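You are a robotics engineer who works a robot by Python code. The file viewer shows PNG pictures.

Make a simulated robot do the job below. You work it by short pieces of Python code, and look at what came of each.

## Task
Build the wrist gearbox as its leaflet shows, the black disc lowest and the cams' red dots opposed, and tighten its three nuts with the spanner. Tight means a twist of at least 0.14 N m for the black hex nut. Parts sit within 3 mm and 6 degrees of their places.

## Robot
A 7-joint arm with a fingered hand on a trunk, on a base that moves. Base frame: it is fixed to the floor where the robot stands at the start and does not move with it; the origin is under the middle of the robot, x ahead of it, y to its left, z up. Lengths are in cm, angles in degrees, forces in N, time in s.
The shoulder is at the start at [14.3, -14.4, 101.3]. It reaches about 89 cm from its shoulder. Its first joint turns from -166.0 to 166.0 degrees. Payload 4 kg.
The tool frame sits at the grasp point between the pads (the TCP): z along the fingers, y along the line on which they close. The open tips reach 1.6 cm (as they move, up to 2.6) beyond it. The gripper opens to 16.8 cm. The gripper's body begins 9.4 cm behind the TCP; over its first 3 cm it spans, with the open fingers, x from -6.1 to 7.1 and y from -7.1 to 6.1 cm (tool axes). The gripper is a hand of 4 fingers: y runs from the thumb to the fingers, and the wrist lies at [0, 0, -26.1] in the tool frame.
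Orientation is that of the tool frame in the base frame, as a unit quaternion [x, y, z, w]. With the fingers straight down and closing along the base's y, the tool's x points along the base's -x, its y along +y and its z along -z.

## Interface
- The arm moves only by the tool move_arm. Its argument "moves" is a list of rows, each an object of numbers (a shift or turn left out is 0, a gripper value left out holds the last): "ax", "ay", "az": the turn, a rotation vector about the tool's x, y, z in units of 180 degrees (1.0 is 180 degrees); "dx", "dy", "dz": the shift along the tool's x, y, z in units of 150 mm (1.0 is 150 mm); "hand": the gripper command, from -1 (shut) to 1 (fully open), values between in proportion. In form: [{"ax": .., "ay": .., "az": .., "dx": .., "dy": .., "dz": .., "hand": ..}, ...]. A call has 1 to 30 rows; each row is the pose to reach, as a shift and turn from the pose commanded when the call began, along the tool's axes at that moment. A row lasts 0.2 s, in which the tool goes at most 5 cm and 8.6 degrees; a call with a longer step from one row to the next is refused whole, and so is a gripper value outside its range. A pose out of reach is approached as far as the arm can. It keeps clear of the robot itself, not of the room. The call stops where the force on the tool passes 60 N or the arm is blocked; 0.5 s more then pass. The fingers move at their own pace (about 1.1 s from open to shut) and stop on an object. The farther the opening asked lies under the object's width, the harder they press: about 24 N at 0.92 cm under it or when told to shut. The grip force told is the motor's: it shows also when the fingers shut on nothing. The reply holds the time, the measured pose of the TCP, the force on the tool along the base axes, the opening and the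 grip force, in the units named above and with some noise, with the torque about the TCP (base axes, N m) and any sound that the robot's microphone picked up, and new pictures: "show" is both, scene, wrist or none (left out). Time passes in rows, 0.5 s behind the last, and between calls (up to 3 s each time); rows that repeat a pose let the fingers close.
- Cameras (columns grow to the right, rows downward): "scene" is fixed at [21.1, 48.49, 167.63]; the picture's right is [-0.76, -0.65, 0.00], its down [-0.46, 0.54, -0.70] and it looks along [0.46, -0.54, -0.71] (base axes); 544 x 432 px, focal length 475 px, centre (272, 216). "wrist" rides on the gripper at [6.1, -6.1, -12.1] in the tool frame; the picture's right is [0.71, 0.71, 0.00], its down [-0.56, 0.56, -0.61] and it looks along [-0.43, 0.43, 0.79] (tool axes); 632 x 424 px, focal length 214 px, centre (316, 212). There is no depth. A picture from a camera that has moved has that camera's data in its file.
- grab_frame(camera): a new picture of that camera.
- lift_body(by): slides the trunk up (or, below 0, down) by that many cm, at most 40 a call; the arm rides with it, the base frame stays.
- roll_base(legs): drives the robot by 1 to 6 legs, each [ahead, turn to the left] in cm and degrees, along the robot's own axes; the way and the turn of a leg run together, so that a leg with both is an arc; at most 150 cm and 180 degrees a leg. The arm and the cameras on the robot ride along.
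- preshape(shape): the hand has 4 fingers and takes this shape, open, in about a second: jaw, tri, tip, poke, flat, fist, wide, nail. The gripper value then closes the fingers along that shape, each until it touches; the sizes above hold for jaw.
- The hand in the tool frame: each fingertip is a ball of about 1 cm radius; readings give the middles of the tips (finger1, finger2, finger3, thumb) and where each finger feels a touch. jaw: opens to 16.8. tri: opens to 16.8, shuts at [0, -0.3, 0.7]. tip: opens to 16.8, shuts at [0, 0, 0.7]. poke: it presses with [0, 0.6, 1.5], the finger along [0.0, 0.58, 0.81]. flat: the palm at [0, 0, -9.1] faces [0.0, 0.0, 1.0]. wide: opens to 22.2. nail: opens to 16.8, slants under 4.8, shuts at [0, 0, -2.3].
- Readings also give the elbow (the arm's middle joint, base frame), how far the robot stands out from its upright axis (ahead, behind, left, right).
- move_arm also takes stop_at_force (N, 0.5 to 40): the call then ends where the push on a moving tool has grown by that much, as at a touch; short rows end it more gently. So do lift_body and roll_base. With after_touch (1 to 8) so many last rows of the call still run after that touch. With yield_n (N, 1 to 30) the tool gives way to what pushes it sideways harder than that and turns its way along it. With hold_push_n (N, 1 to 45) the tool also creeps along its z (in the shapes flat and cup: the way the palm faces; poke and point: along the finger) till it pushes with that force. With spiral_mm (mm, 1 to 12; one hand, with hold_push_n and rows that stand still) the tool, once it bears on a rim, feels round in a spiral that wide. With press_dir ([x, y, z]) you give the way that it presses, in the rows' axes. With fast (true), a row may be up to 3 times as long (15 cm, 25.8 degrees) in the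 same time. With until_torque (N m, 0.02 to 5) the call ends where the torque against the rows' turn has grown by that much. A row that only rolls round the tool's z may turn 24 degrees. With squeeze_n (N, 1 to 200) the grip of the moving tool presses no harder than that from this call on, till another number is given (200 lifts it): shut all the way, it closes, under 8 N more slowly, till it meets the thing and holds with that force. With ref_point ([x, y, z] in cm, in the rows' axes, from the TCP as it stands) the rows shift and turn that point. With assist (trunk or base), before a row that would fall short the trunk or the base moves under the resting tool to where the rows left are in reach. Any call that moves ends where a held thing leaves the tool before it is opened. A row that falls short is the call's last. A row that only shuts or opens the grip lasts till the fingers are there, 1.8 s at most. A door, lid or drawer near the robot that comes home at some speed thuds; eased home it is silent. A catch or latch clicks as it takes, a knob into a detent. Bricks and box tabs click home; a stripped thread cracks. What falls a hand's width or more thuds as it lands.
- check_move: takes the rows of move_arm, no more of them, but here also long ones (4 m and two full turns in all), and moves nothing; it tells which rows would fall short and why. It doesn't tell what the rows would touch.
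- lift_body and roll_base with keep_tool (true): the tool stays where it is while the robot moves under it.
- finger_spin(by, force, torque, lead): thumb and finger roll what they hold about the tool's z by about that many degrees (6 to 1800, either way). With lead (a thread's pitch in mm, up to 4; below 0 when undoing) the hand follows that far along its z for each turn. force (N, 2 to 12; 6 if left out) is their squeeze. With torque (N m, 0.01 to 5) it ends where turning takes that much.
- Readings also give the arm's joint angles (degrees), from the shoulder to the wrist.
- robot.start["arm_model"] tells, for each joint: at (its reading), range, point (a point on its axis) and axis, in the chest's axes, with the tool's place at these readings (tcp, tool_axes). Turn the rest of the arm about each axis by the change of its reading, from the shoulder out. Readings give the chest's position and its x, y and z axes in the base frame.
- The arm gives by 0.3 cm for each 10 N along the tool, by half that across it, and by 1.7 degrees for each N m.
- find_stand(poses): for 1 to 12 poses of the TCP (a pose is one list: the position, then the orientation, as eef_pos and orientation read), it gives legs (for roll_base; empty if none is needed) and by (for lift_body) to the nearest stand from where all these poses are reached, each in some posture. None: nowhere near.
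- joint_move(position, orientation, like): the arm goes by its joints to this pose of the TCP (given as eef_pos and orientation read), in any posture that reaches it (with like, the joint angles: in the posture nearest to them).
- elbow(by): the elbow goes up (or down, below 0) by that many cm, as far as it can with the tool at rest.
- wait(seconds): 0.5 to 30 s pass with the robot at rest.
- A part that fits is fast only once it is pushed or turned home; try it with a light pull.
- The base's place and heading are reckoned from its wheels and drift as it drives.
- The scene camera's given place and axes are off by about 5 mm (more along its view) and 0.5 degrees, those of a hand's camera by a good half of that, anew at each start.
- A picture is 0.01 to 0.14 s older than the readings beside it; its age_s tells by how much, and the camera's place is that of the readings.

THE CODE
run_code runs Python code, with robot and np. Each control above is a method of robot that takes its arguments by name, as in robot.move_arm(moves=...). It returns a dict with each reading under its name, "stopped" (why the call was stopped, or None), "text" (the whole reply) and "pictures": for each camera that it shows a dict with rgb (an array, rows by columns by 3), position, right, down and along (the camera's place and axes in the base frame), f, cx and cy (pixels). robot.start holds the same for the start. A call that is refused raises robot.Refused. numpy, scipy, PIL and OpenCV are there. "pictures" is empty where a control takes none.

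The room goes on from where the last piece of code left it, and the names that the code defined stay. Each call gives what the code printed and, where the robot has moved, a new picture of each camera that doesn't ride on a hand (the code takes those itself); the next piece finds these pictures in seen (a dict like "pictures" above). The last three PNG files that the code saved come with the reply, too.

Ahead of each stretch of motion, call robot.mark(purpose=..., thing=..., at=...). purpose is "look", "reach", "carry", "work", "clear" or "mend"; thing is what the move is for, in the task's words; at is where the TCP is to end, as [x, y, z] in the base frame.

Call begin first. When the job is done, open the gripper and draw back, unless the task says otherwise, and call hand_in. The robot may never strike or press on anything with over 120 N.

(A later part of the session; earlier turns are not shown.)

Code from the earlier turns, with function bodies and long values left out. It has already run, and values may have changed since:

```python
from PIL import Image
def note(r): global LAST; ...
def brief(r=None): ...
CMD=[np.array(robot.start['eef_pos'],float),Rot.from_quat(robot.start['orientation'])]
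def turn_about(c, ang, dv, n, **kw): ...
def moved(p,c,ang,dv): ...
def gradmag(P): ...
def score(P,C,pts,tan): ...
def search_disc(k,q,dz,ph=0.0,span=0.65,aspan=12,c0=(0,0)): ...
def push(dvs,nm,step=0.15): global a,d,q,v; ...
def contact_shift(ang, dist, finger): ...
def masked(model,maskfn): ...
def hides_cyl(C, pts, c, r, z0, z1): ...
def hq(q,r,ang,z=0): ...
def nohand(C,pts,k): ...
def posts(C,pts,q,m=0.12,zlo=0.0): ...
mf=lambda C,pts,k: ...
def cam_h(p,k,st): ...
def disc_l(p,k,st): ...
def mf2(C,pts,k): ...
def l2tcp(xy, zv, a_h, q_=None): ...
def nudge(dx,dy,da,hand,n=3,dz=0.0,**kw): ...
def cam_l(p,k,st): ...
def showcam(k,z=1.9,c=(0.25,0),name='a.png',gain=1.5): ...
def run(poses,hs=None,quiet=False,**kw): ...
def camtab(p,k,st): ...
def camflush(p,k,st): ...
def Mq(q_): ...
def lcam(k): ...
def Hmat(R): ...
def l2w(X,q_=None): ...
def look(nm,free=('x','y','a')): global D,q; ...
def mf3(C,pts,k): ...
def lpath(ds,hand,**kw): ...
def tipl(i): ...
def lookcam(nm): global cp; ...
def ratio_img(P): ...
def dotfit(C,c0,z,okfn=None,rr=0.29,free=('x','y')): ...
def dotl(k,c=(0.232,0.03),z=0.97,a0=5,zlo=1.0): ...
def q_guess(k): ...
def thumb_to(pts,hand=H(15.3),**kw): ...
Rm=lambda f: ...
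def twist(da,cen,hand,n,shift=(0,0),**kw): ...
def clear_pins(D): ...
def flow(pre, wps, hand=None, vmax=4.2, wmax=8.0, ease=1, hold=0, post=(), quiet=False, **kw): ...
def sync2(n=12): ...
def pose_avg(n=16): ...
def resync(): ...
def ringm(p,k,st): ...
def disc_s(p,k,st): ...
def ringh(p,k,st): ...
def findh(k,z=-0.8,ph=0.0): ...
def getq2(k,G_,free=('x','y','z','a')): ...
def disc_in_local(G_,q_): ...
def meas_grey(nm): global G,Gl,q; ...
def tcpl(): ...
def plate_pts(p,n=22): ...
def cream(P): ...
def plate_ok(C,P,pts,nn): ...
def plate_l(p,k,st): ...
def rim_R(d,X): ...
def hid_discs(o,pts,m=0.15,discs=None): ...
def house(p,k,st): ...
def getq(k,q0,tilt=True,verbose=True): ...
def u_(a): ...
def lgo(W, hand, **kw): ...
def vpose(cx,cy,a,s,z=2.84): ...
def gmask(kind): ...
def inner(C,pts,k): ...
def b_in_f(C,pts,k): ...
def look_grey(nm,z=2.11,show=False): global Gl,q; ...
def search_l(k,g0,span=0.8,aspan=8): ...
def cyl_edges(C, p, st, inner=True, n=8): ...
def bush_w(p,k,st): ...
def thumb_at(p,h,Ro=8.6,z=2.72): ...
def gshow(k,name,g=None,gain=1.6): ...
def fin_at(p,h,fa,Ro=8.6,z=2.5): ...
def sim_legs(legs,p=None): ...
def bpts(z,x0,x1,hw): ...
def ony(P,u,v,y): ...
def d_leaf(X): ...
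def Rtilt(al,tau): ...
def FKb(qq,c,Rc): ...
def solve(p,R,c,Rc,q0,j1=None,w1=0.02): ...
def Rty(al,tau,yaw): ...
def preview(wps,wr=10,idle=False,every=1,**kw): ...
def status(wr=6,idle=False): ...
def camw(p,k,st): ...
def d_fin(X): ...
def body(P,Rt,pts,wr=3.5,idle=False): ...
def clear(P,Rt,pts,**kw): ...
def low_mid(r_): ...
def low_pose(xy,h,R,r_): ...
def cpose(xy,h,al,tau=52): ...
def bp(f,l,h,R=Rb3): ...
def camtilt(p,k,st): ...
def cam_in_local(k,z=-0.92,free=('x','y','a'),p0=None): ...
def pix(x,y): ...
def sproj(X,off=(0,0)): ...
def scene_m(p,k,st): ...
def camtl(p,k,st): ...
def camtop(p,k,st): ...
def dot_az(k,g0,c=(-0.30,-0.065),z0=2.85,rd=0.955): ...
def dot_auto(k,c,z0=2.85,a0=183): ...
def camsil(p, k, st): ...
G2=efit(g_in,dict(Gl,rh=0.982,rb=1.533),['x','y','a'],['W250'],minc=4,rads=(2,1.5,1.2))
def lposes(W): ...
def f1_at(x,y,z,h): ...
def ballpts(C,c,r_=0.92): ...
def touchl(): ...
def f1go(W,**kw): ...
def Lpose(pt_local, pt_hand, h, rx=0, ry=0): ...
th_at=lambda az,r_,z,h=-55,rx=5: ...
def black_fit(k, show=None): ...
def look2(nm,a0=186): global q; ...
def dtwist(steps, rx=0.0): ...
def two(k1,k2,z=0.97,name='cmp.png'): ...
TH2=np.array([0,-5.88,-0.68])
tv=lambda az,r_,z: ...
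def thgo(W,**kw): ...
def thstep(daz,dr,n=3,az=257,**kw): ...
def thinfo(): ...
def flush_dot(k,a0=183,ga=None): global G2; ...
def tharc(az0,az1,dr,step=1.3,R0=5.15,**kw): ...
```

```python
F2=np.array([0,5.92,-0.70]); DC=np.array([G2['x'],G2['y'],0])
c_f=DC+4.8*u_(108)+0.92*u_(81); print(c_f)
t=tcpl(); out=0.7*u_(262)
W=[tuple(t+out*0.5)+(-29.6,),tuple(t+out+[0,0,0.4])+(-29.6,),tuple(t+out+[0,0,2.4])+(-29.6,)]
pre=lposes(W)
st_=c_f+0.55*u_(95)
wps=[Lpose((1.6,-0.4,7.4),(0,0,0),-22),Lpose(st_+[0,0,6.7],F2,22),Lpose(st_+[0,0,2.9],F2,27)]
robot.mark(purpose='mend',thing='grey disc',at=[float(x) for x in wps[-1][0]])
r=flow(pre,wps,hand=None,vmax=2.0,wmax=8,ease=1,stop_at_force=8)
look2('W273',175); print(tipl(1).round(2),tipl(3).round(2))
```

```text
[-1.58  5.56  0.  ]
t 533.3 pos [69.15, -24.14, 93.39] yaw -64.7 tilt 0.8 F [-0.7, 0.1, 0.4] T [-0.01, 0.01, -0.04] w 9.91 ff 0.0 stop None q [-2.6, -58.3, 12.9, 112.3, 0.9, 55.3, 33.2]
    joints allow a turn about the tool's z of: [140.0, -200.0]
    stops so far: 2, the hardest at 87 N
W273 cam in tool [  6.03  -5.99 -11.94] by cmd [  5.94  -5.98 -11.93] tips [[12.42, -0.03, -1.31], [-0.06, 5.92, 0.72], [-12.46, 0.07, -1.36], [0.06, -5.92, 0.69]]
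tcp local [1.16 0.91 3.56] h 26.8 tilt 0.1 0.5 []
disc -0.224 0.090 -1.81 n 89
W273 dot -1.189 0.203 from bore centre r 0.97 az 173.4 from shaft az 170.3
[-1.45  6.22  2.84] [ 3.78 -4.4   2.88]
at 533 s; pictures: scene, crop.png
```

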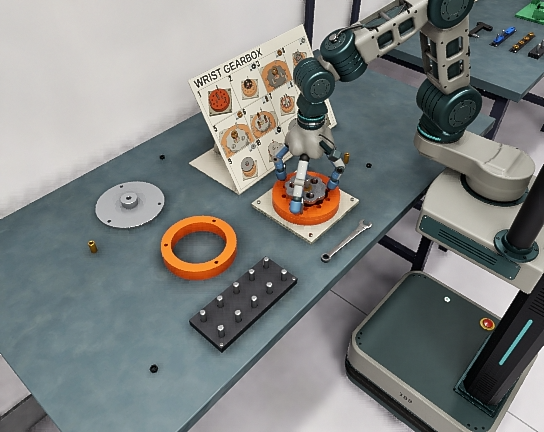

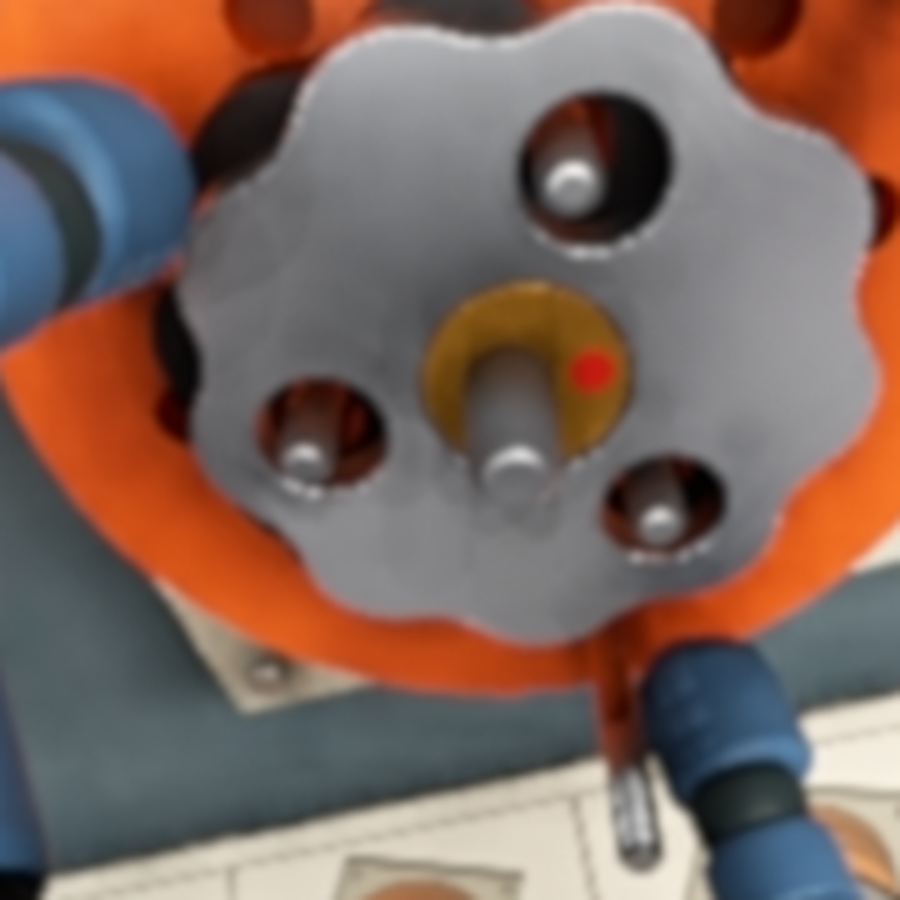

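```python
try: B2=black_fit('W273','fit.png')
except Exception as e: print('black',e)
DC=np.array([G2['x'],G2['y'],0]); c_f=DC+4.8*u_(108.3)+0.92*u_(81.3)
def f2go(W,**kw):
    t=tipl(1); return lpath([tuple(np.array(w)-t) for w in W],None,**kw)
robot.mark(purpose='work',thing='grey disc',at=[float(x) for x in CMD[0]+[-0.9,0.3,-0.8]])
Z=np.array([0,0,2.05])
r=f2go([c_f+0.35*u_(85)+[0,0,2.6],c_f+0.22*u_(82)+[0,0,2.1],c_f+Z,c_f+Z+0.13*u_(250),c_f+Z+0.26*u_(243),c_f+Z+0.38*u_(238)],stop_at_force=8)
look2('W274',175); print(tipl(1).round(2),(tipl(1)-c_f).round(2),tipl(3).round(2))
```

```text
x=0.262(0.011) y=-0.108(0.008) a=1.227(0.278) | n [19] rms 0.18
t 535.0 pos [68.22, -23.64, 92.58] yaw -64.8 tilt 0.8 F [0.3, -0.5, -0.2] T [-0.01, -0.02, -0.05] w 9.99 ff 0.0 stop None q [-3.3, -59.2, 13.1, 113.8, 0.9, 53.5, 34.9]
    touch: [-, [0.41, 5.37, 0.57], -, -]
    joints allow a turn about the tool's z of: [140.0, -210.0]
    stops so far: 2, the hardest at 87 N
   tips [[12.42, -0.03, -1.31], [0.08, 6.1, 0.58], [-12.46, 0.07, -1.36], [0.06, -5.92, 0.69]]
W274 cam in tool [  6.2   -6.08 -12.1 ] by cmd [  6.22  -5.96 -12.08] tips [[12.42, -0.03, -1.31], [0.08, 6.1, 0.58], [-12.46, 0.07, -1.36], [0.06, -5.92, 0.69]]
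tcp local [ 0.77 -0.12  2.77] h 26.8 tilt -0.0 0.5 [None, array([-2.  ,  4.49,  2.19]), None, None]
disc -0.268 0.026 -0.54 n 90
W274 dot -1.19 0.186 from bore centre r 0.94 az 170.2 from shaft az 171.1
[-2.04  5.29  2.19] [-0.45 -0.27  2.19] [ 3.39 -5.43  2.07]
at 535 s; pictures: scene, fit.png, crop.png
```

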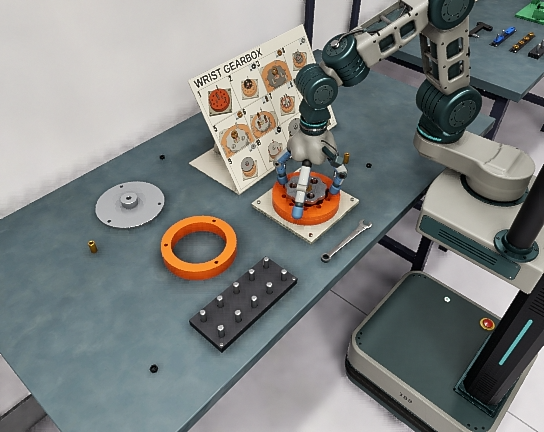

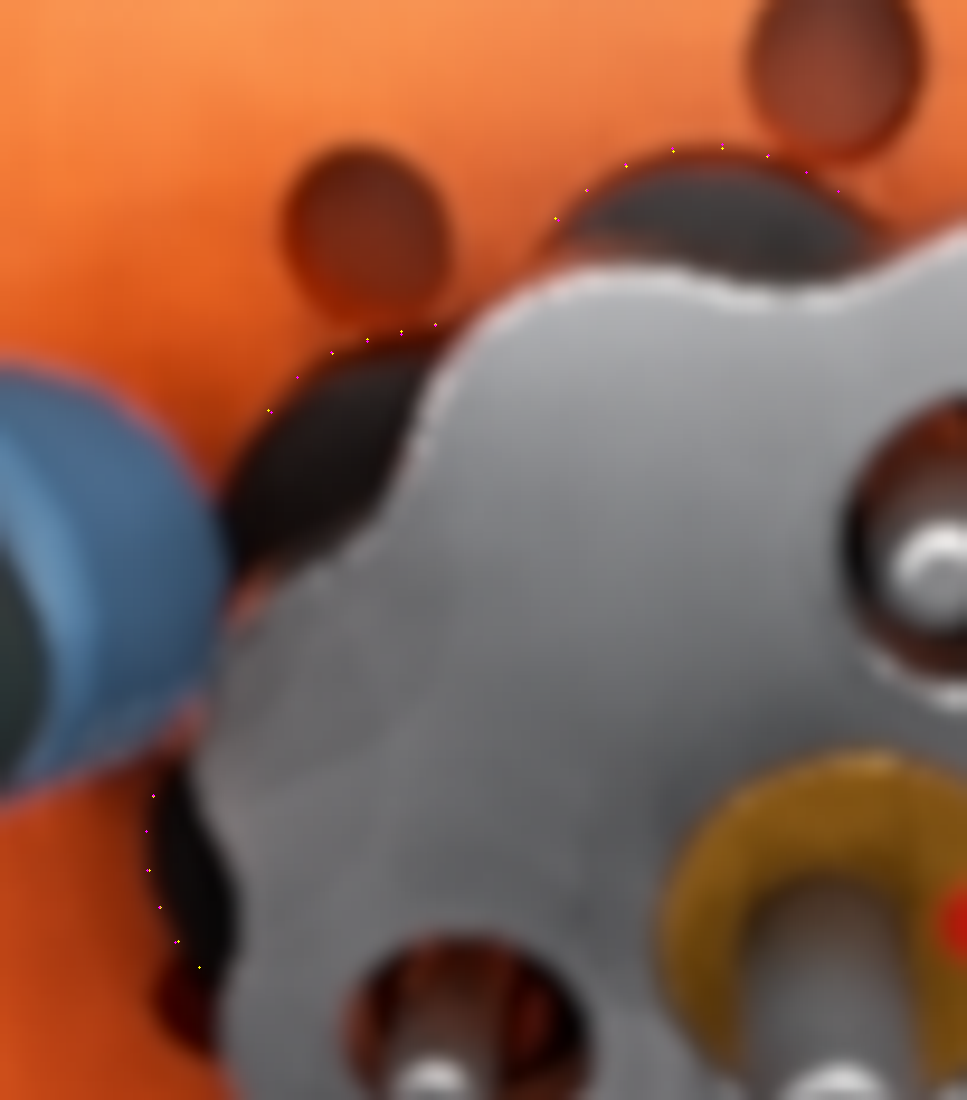

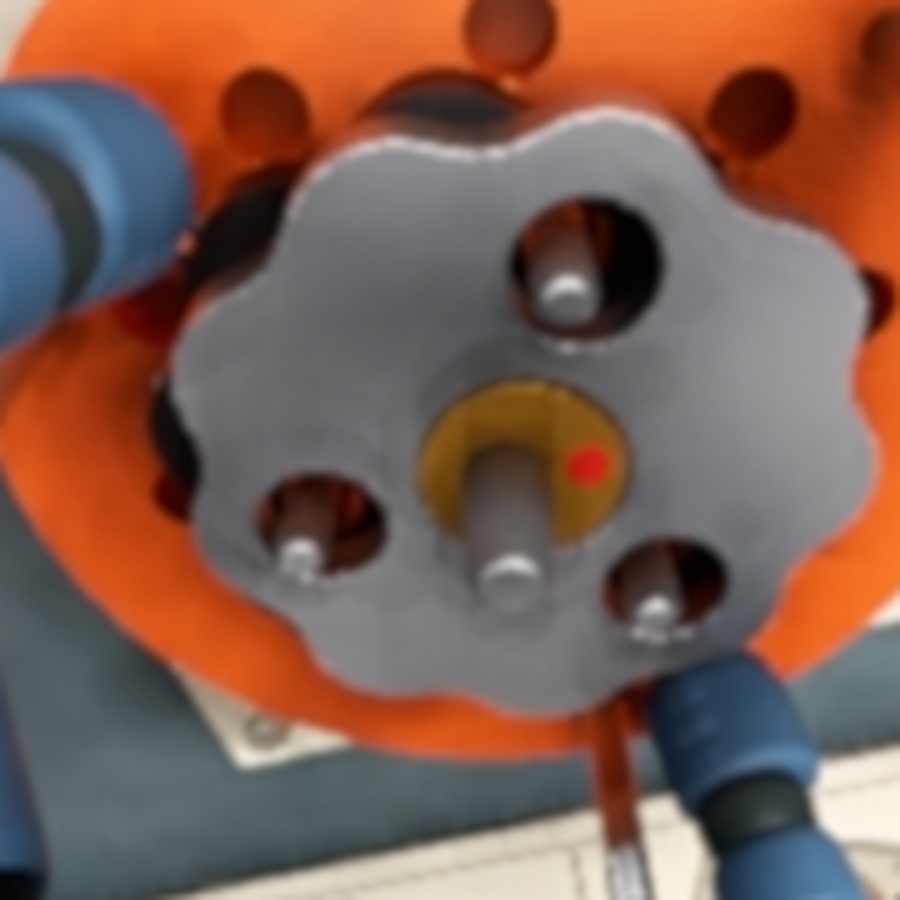

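```python
r=lpath([tuple(s*u_(285)) for s in (0.07,0.14,0.2)],None)
look2('W275',174); print(tipl(1).round(2),(tipl(1)-c_f).round(2))
```

```text
t 536.1 pos [68.15, -23.74, 92.62] yaw -64.8 tilt 0.8 F [1.6, 0.5, -1.1] T [0.0, -0.04, -0.05] w 9.98 ff 0.0 stop None q [-3.3, -59.4, 12.9, 114.1, 0.9, 53.4, 35.2]
    touch: [-, [0.42, 5.35, 0.66], -, -]
    joints allow a turn about the tool's z of: [140.0, -210.0]
    stops so far: 2, the hardest at 87 N
   tips [[12.42, -0.03, -1.31], [0.04, 5.92, 0.76], [-12.46, 0.07, -1.36], [0.06, -5.92, 0.69]]
W275 cam in tool [  6.22  -6.16 -12.  ] by cmd [  6.14  -5.95 -12.02] tips [[12.42, -0.03, -1.31], [0.04, 5.92, 0.76], [-12.46, 0.07, -1.36], [0.06, -5.92, 0.69]]
tcp local [ 0.83 -0.27  2.74] h 26.7 tilt 0.0 0.5 [None, array([-1.94,  4.32,  2.08]), None, None]
disc -0.277 -0.035 1.10 n 86
W275 dot -1.225 0.113 from bore centre r 0.96 az 171.1 from shaft az 174.7
[-1.86  5.    1.98] [-0.27 -0.55  1.98]
at 536 s; pictures: scene, crop.png
```

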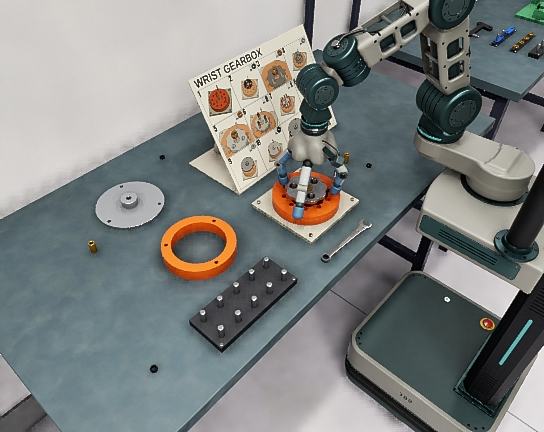

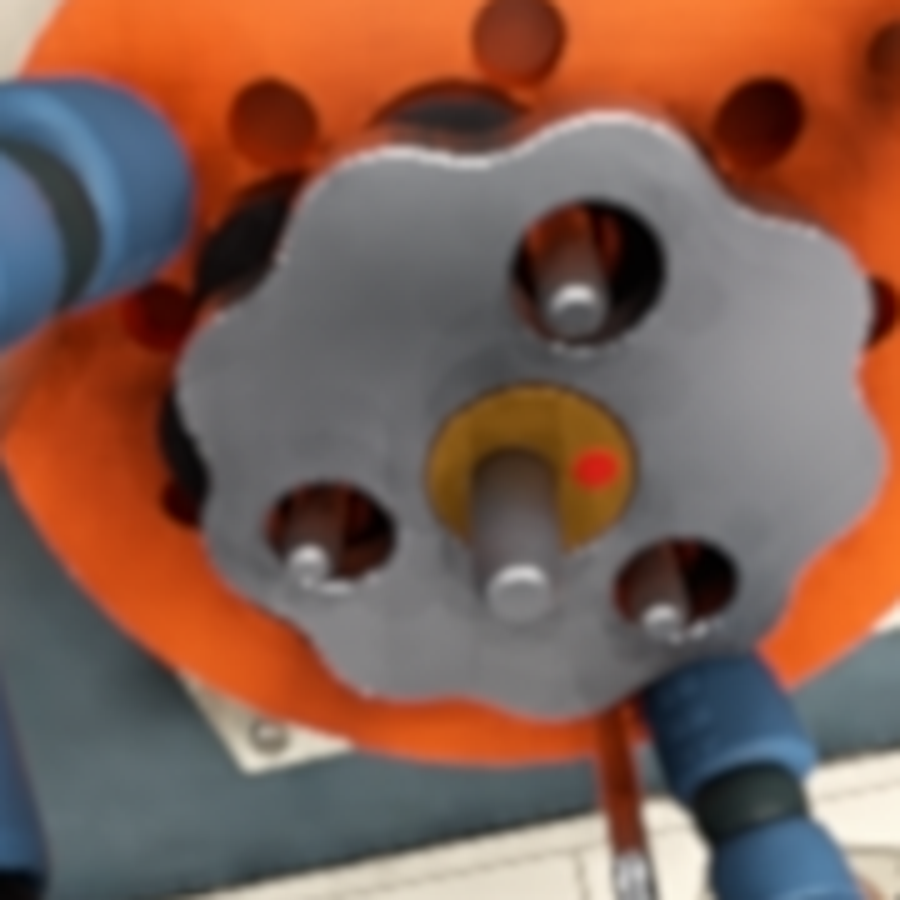

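```python
r=lpath([tuple(s*u_(250)) for s in (0.07,0.14,0.2)],None)
look2('W276',176); print(tipl(1).round(2),(tipl(1)-c_f).round(2))
```

```text
t 537.0 pos [67.89, -23.7, 92.73] yaw -64.8 tilt 0.7 F [1.7, -1.9, 2.5] T [-0.09, -0.35, -0.24] w 10.0 ff 0.1 stop None q [-3.3, -59.6, 12.7, 114.4, 1.0, 53.5, 35.4]
    joints allow a turn about the tool's z of: [140.0, -210.0]
    stops so far: 2, the hardest at 87 N
   tips [[12.42, -0.03, -1.31], [0.04, 6.03, 0.57], [-12.46, 0.07, -1.36], [0.06, -5.92, 0.69]]
W276 cam in tool [  6.23  -6.19 -11.97] by cmd [  6.13  -6.05 -12.12] tips [[12.42, -0.03, -1.31], [0.04, 6.03, 0.57], [-12.46, 0.07, -1.36], [0.06, -5.92, 0.69]]
tcp local [ 0.86 -0.39  2.8 ] h 26.6 tilt -0.0 0.5 []
disc -0.274 -0.060 5.81 n 87
W276 dot -1.225 0.002 from bore centre r 0.95 az 176.3 from shaft az 179.9
[-1.87  4.99  2.23] [-0.28 -0.57  2.23]
at 537 s; pictures: scene, crop.png
```

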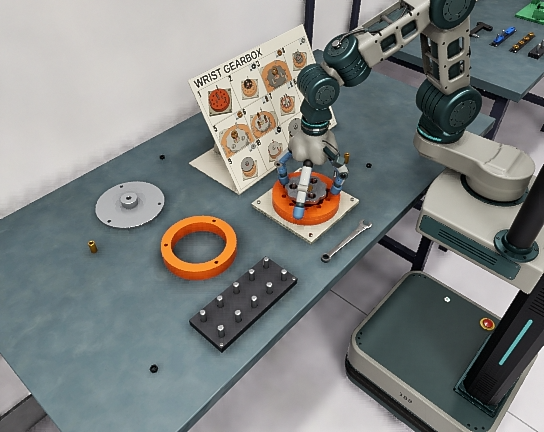

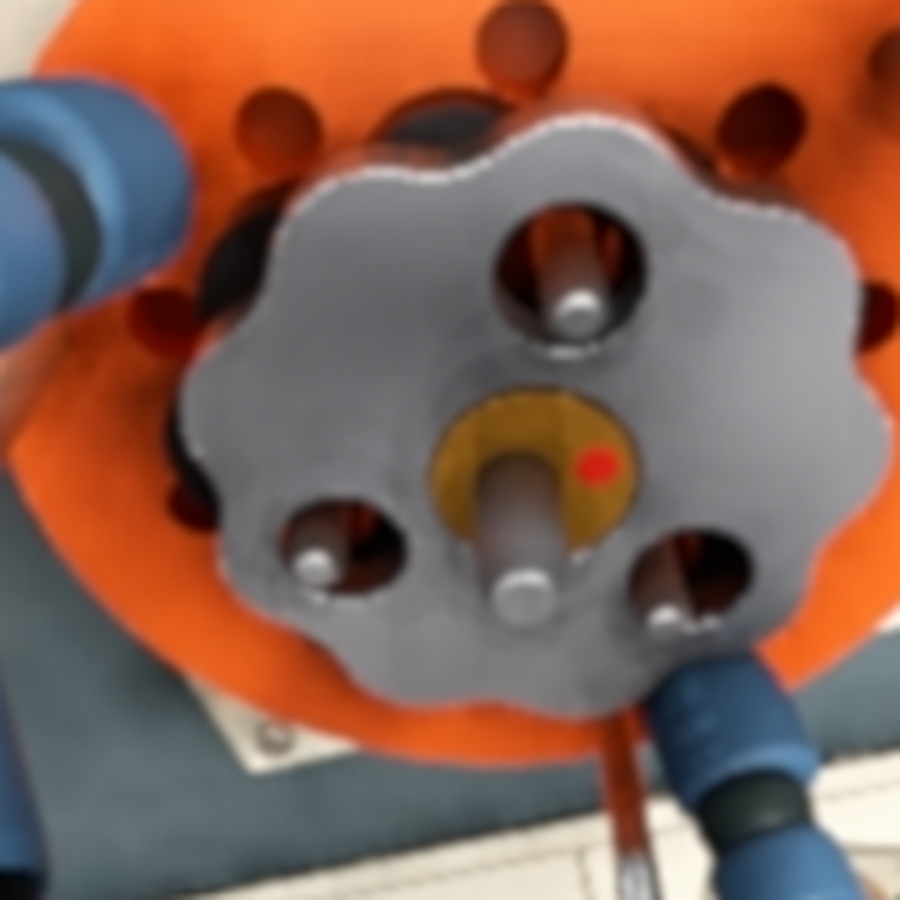

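```python
r=note(robot.wait(seconds=0.5)); brief(); look2('W277',178); print(tipl(1).round(2)); 
def f2info():
    t=tipl(1)-[G2['x'],G2['y'],0]; print('finger2 az %.1f R %.2f z %.2f'%(np.degrees(np.arctan2(t[1],t[0]))%360,np.hypot(t[0],t[1]),t[2]),'valley at %.1f'%(100.2+G2['a']))
f2info()
```

```text
t 537.5 pos [67.86, -23.66, 92.72] yaw -64.7 tilt 0.7 F [0.5, 0.0, -0.6] T [0.0, -0.03, 0.0] w 9.97 ff 0.2 stop None q [-3.4, -59.5, 12.7, 114.3, 0.9, 53.5, 35.3]
    mean force: [0.53, -0.4, 0.23]
    touch: [-, [0.32, 5.36, 0.54], -, -]
    stops so far: 2, the hardest at 87 N
W277 cam in tool [  6.23  -6.18 -11.98] by cmd [  6.16  -6.07 -12.12] tips [[12.42, -0.03, -1.31], [0.04, 6.03, 0.57], [-12.46, 0.07, -1.36], [0.06, -5.92, 0.69]]
tcp local [ 0.82 -0.43  2.79] h 26.8 tilt 0.0 0.5 [None, array([-1.87,  4.21,  2.25]), None, None]
disc -0.276 -0.057 6.02 n 86
W277 dot -1.231 0.006 from bore centre r 0.96 az 176.2 from shaft az 179.7
[-1.92  4.94  2.22]
finger2 az 108.2 R 5.26 z 2.22 valley at 106.2
at 537 s; pictures: scene, crop.png
```

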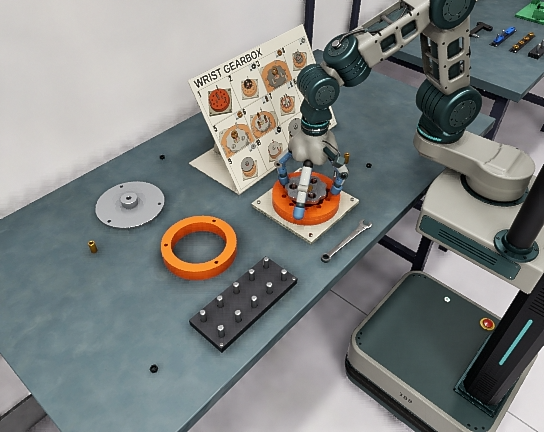

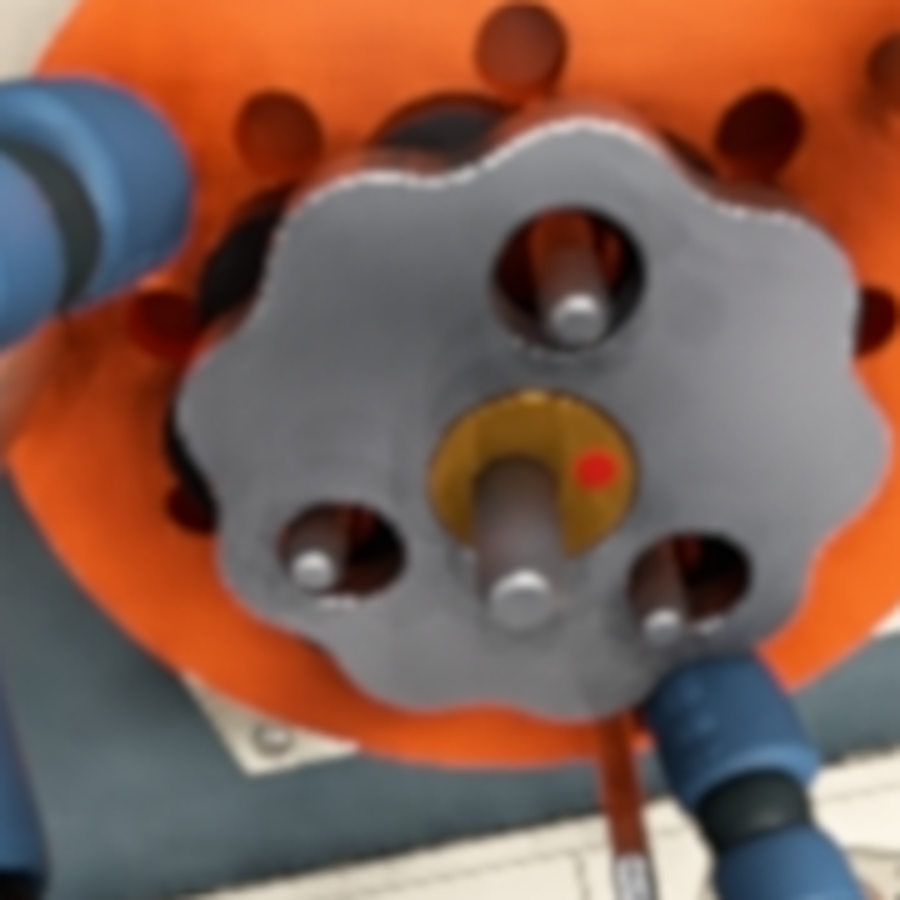

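```python
def f2arc(az0,az1,dr,dz=0,step=1.3,R0=5.25,**kw):
    n=int(np.ceil(abs(az1-az0)/step)); a0=R0*u_(az0)
    return lpath([tuple((R0+dr*min(1,(i+1)/2))*u_(az0+(az1-az0)*(i+1)/n)-a0+[0,0,dz*min(1,(i+1)/2)]) for i in range(n)],None,**kw)
f2arc(108,101.3,0.0,-0.1)
look2('W278',178); f2info()
```

```text
t 539.0 pos [68.0, -24.28, 92.44] yaw -64.6 tilt 0.7 F [-0.5, 0.6, -0.1] T [0.02, 0.01, 0.06] w 9.96 ff 0.1 stop None q [-2.8, -59.7, 12.3, 115.1, 0.9, 53.1, 34.9]
    touch: [-, [-0.11, 5.38, 0.58], -, -]
    joints allow a turn about the tool's z of: [140.0, -210.0]
    stops so far: 2, the hardest at 87 N
   tips [[12.42, -0.03, -1.31], [0.04, 6.03, 0.57], [-12.46, 0.07, -1.36], [0.06, -5.92, 0.69]]
W278 cam in tool [  6.17  -6.17 -12.06] by cmd [  6.08  -6.08 -12.02] tips [[12.42, -0.03, -1.31], [0.04, 6.03, 0.57], [-12.46, 0.07, -1.36], [0.06, -5.92, 0.69]]
tcp local [ 1.3  -0.35  2.68] h 26.9 tilt 0.0 0.5 [None, array([-1.03,  4.5 ,  2.1 ]), None, None]
disc -0.271 -0.064 5.49 n 85
W278 dot -1.223 0.001 from bore centre r 0.95 az 176.1 from shaft az 179.9
finger2 az 103.1 R 5.21 z 2.11 valley at 105.7
at 539 s; pictures: scene, crop.png
```

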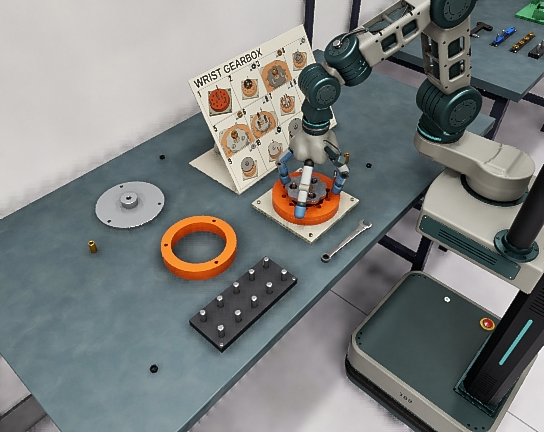

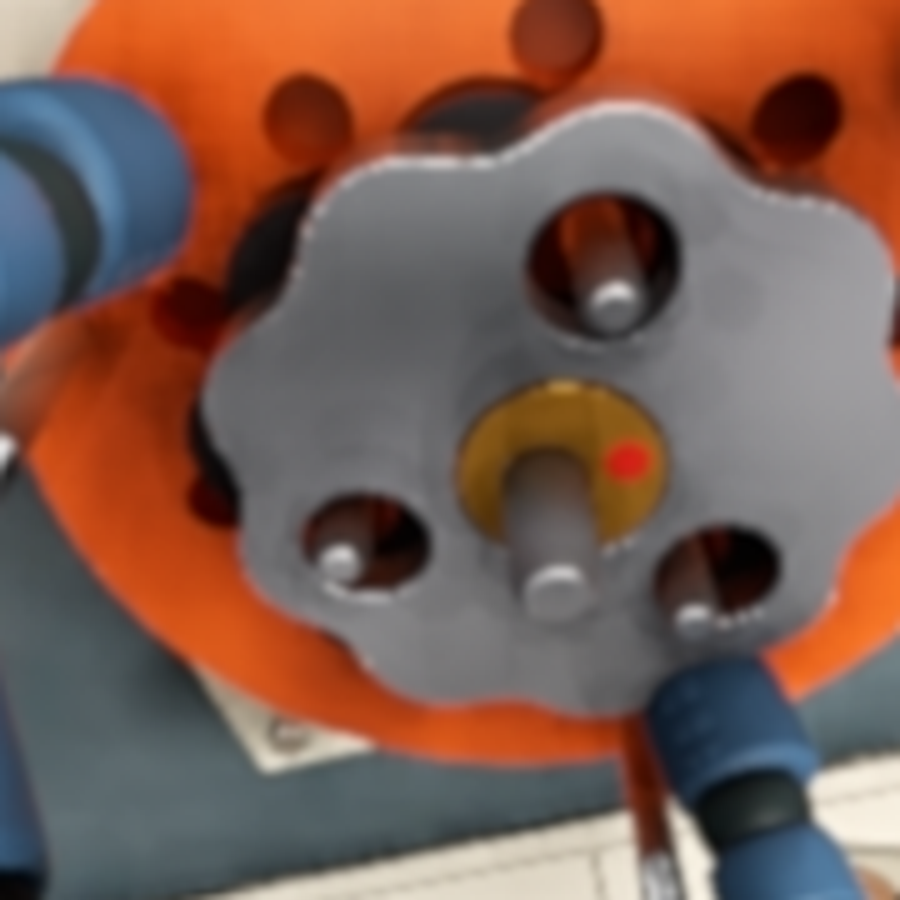

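```python
f2arc(103,99,-0.02)
look2('W279',178); f2info()
```

```text
t 540.3 pos [68.01, -24.64, 92.5] yaw -64.6 tilt 0.7 F [0.6, 0.5, 0.8] T [0.01, -0.04, 0.01] w 10.13 ff 0.0 stop None q [-2.3, -59.9, 11.9, 115.7, 0.9, 52.8, 34.6]
    touch: [-, [-0.15, 5.48, 0.72], -, -]
    joints allow a turn about the tool's z of: [140.0, -210.0]
    stops so far: 2, the hardest at 87 N
   tips [[12.42, -0.03, -1.31], [0.05, 6.05, 0.66], [-12.46, 0.07, -1.36], [0.06, -5.92, 0.69]]
W279 cam in tool [  6.23  -6.05 -11.93] by cmd [  6.14  -6.   -11.94] tips [[12.42, -0.03, -1.31], [0.05, 6.05, 0.66], [-12.46, 0.07, -1.36], [0.06, -5.92, 0.69]]
tcp local [ 1.74 -0.25  2.66] h 26.8 tilt -0.0 0.4 [None, array([-0.59,  4.71,  1.94]), None, None]
disc -0.218 -0.067 4.20 n 82
W279 dot -1.18 0.004 from bore centre r 0.96 az 175.8 from shaft az 179.8
finger2 az 98.9 R 5.26 z 2.00 valley at 104.4
at 540 s; pictures: scene, crop.png
```

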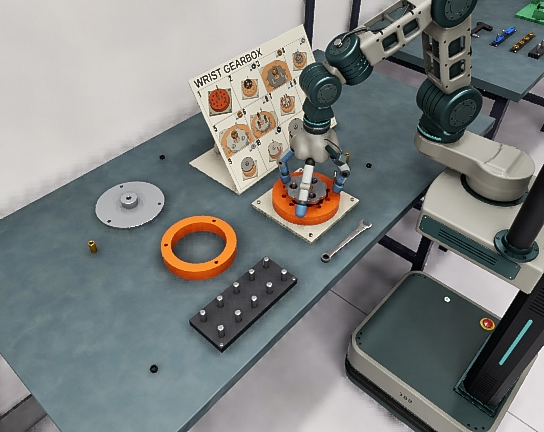

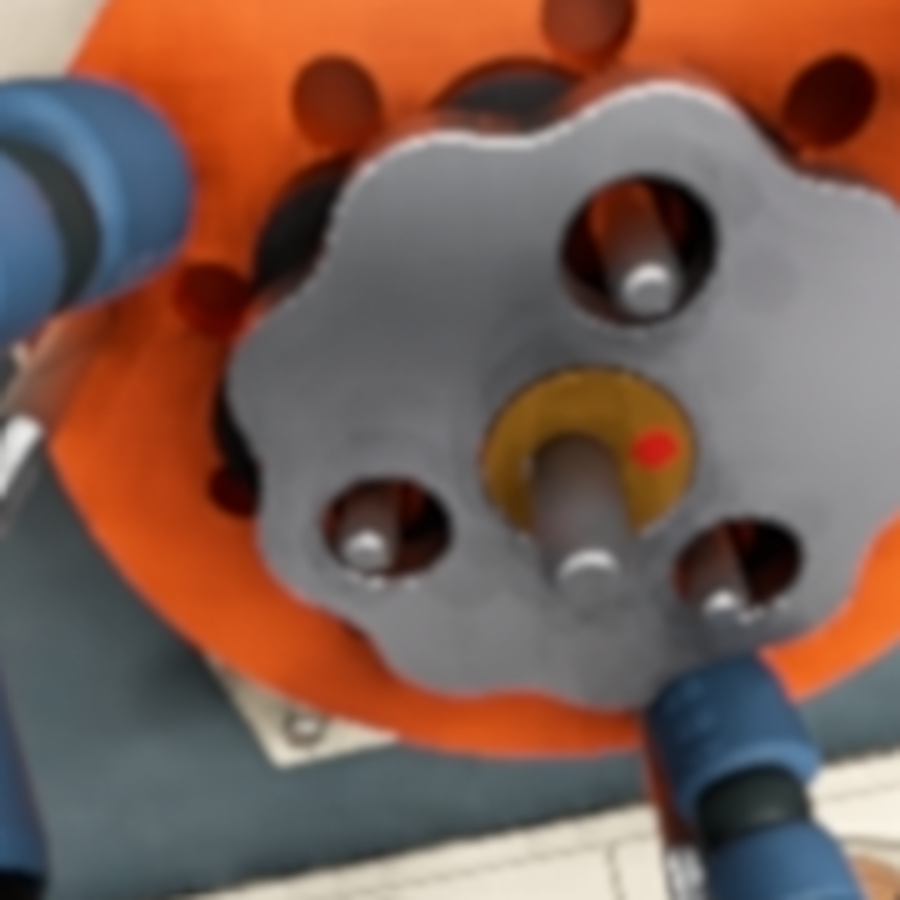

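```python
r=lpath([tuple(s*u_(340)) for s in (0.09,0.18,0.27)],None)
look2('W280',178); f2info()
```

```text
t 541.2 pos [68.01, -24.82, 92.55] yaw -64.6 tilt 0.7 F [1.0, 0.6, 1.0] T [-0.01, -0.06, 0.01] w 9.99 ff 0.0 stop None q [-2.2, -60.1, 11.6, 116.2, 1.0, 52.7, 34.6]
    touch: [-, [0.05, 5.58, 0.66], -, -]
    joints allow a turn about the tool's z of: [140.0, -210.0]
    stops so far: 2, the hardest at 87 N
   tips [[12.42, -0.03, -1.31], [-0.02, 6.0, 0.59], [-12.46, 0.07, -1.36], [0.06, -5.92, 0.69]]
W280 cam in tool [  6.2   -6.   -11.66] by cmd [  6.13  -5.83 -11.73] tips [[12.42, -0.03, -1.31], [-0.02, 6.0, 0.59], [-12.46, 0.07, -1.36], [0.06, -5.92, 0.69]]
tcp local [ 1.9  -0.35  2.64] h 26.8 tilt -0.1 0.5 [None, array([-0.66,  4.62,  1.99]), None, None]
disc -0.237 -0.075 3.02 n 86
W280 dot -1.192 0.02 from bore centre r 0.96 az 174.3 from shaft az 179.0
finger2 az 96.1 R 5.13 z 2.06 valley at 103.2
at 541 s; pictures: scene, crop.png
```

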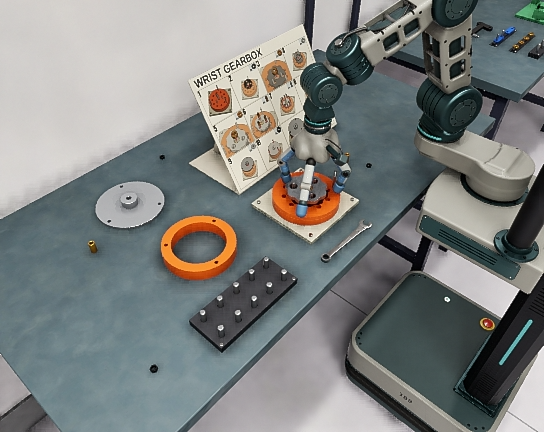

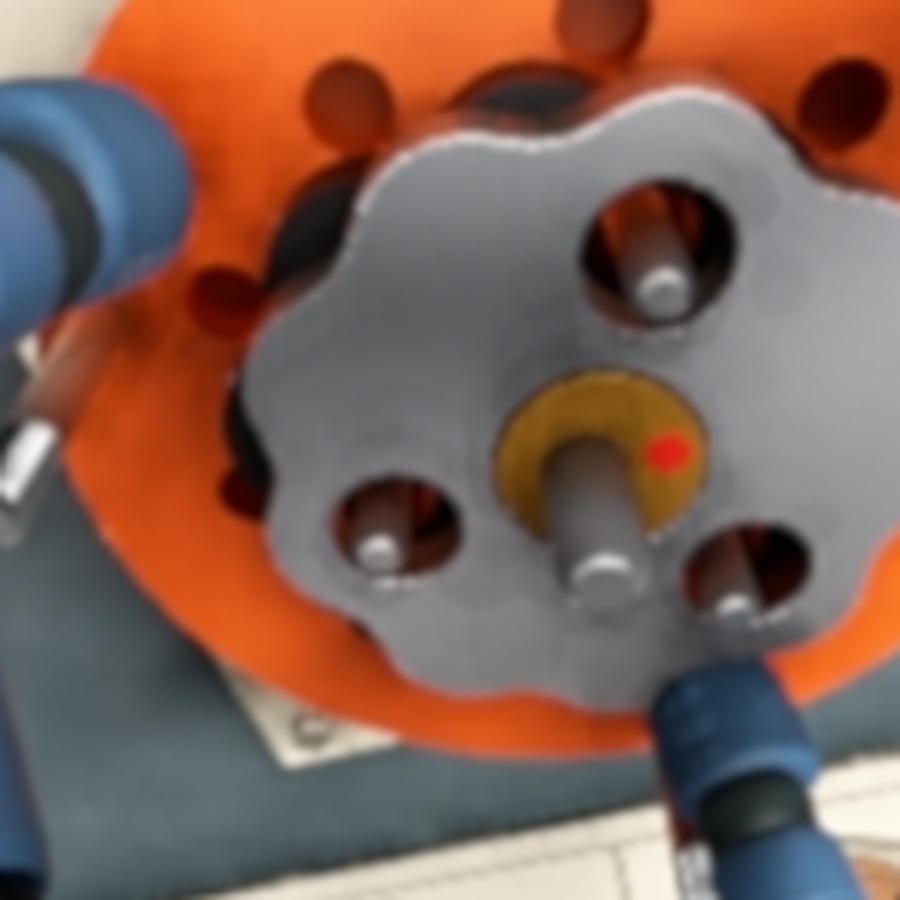

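```python
DC=np.array([G2['x'],G2['y'],0]); azf=260.2+G2['a']-9; c_t=DC+4.8*u_(azf)+0.92*u_(azf+26); print(c_t)
t=tcpl(); out=0.55*u_(120)
pre=lposes([tuple(t+out*0.6)+(26.8,),tuple(t+out+[0,0,0.6])+(26.8,),tuple(t+out+[-0.6,0,1.9])+(26.8,)])
st_=c_t+0.6*u_(azf+26)
wps=[Lpose(st_+[0.6,0,4.0],TH2,26.8),Lpose(st_+[0,0,2.7],TH2,26.8)]
robot.mark(purpose='mend',thing='grey disc',at=[float(x) for x in wps[-1][0]])
r=flow(pre,wps,hand=None,vmax=1.8,wmax=8,ease=1,stop_at_force=8)
look2('W281',178); print(tipl(1).round(2),tipl(3).round(2))
ims=[gshow(k,None,None,gain=1.8) for k in ('W273','W281')]; Image.fromarray(np.hstack(ims)).save('g.png')
```

```text
[-1.38 -5.6   0.  ]
t 545.0 pos [67.39, -19.03, 93.14] yaw -64.8 tilt 0.4 F [-0.3, 0.3, 0.3] T [0.03, 0.0, -0.01] w 9.84 ff 0.1 stop None q [-8.8, -56.4, 17.0, 107.1, 0.1, 56.3, 38.3]
    joints allow a turn about the tool's z of: [140.0, -210.0]
    stops so far: 2, the hardest at 87 N
W281 cam in tool [  6.09  -6.12 -12.  ] by cmd [  6.09  -6.07 -11.94] tips [[12.42, -0.03, -1.31], [0.13, 5.95, 0.6], [-12.46, 0.07, -1.36], [0.06, -5.92, 0.69]]
tcp local [-3.81 -0.98  3.27] h 26.7 tilt 0.3 0.2 []
disc -0.285 -0.105 2.48 n 86
W281 dot -1.226 0.003 from bore centre r 0.95 az 173.5 from shaft az 179.9
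[-6.6   4.27  2.64] [-1.2  -6.3   2.62]
at 545 s; pictures: scene, crop.png, g.png
```

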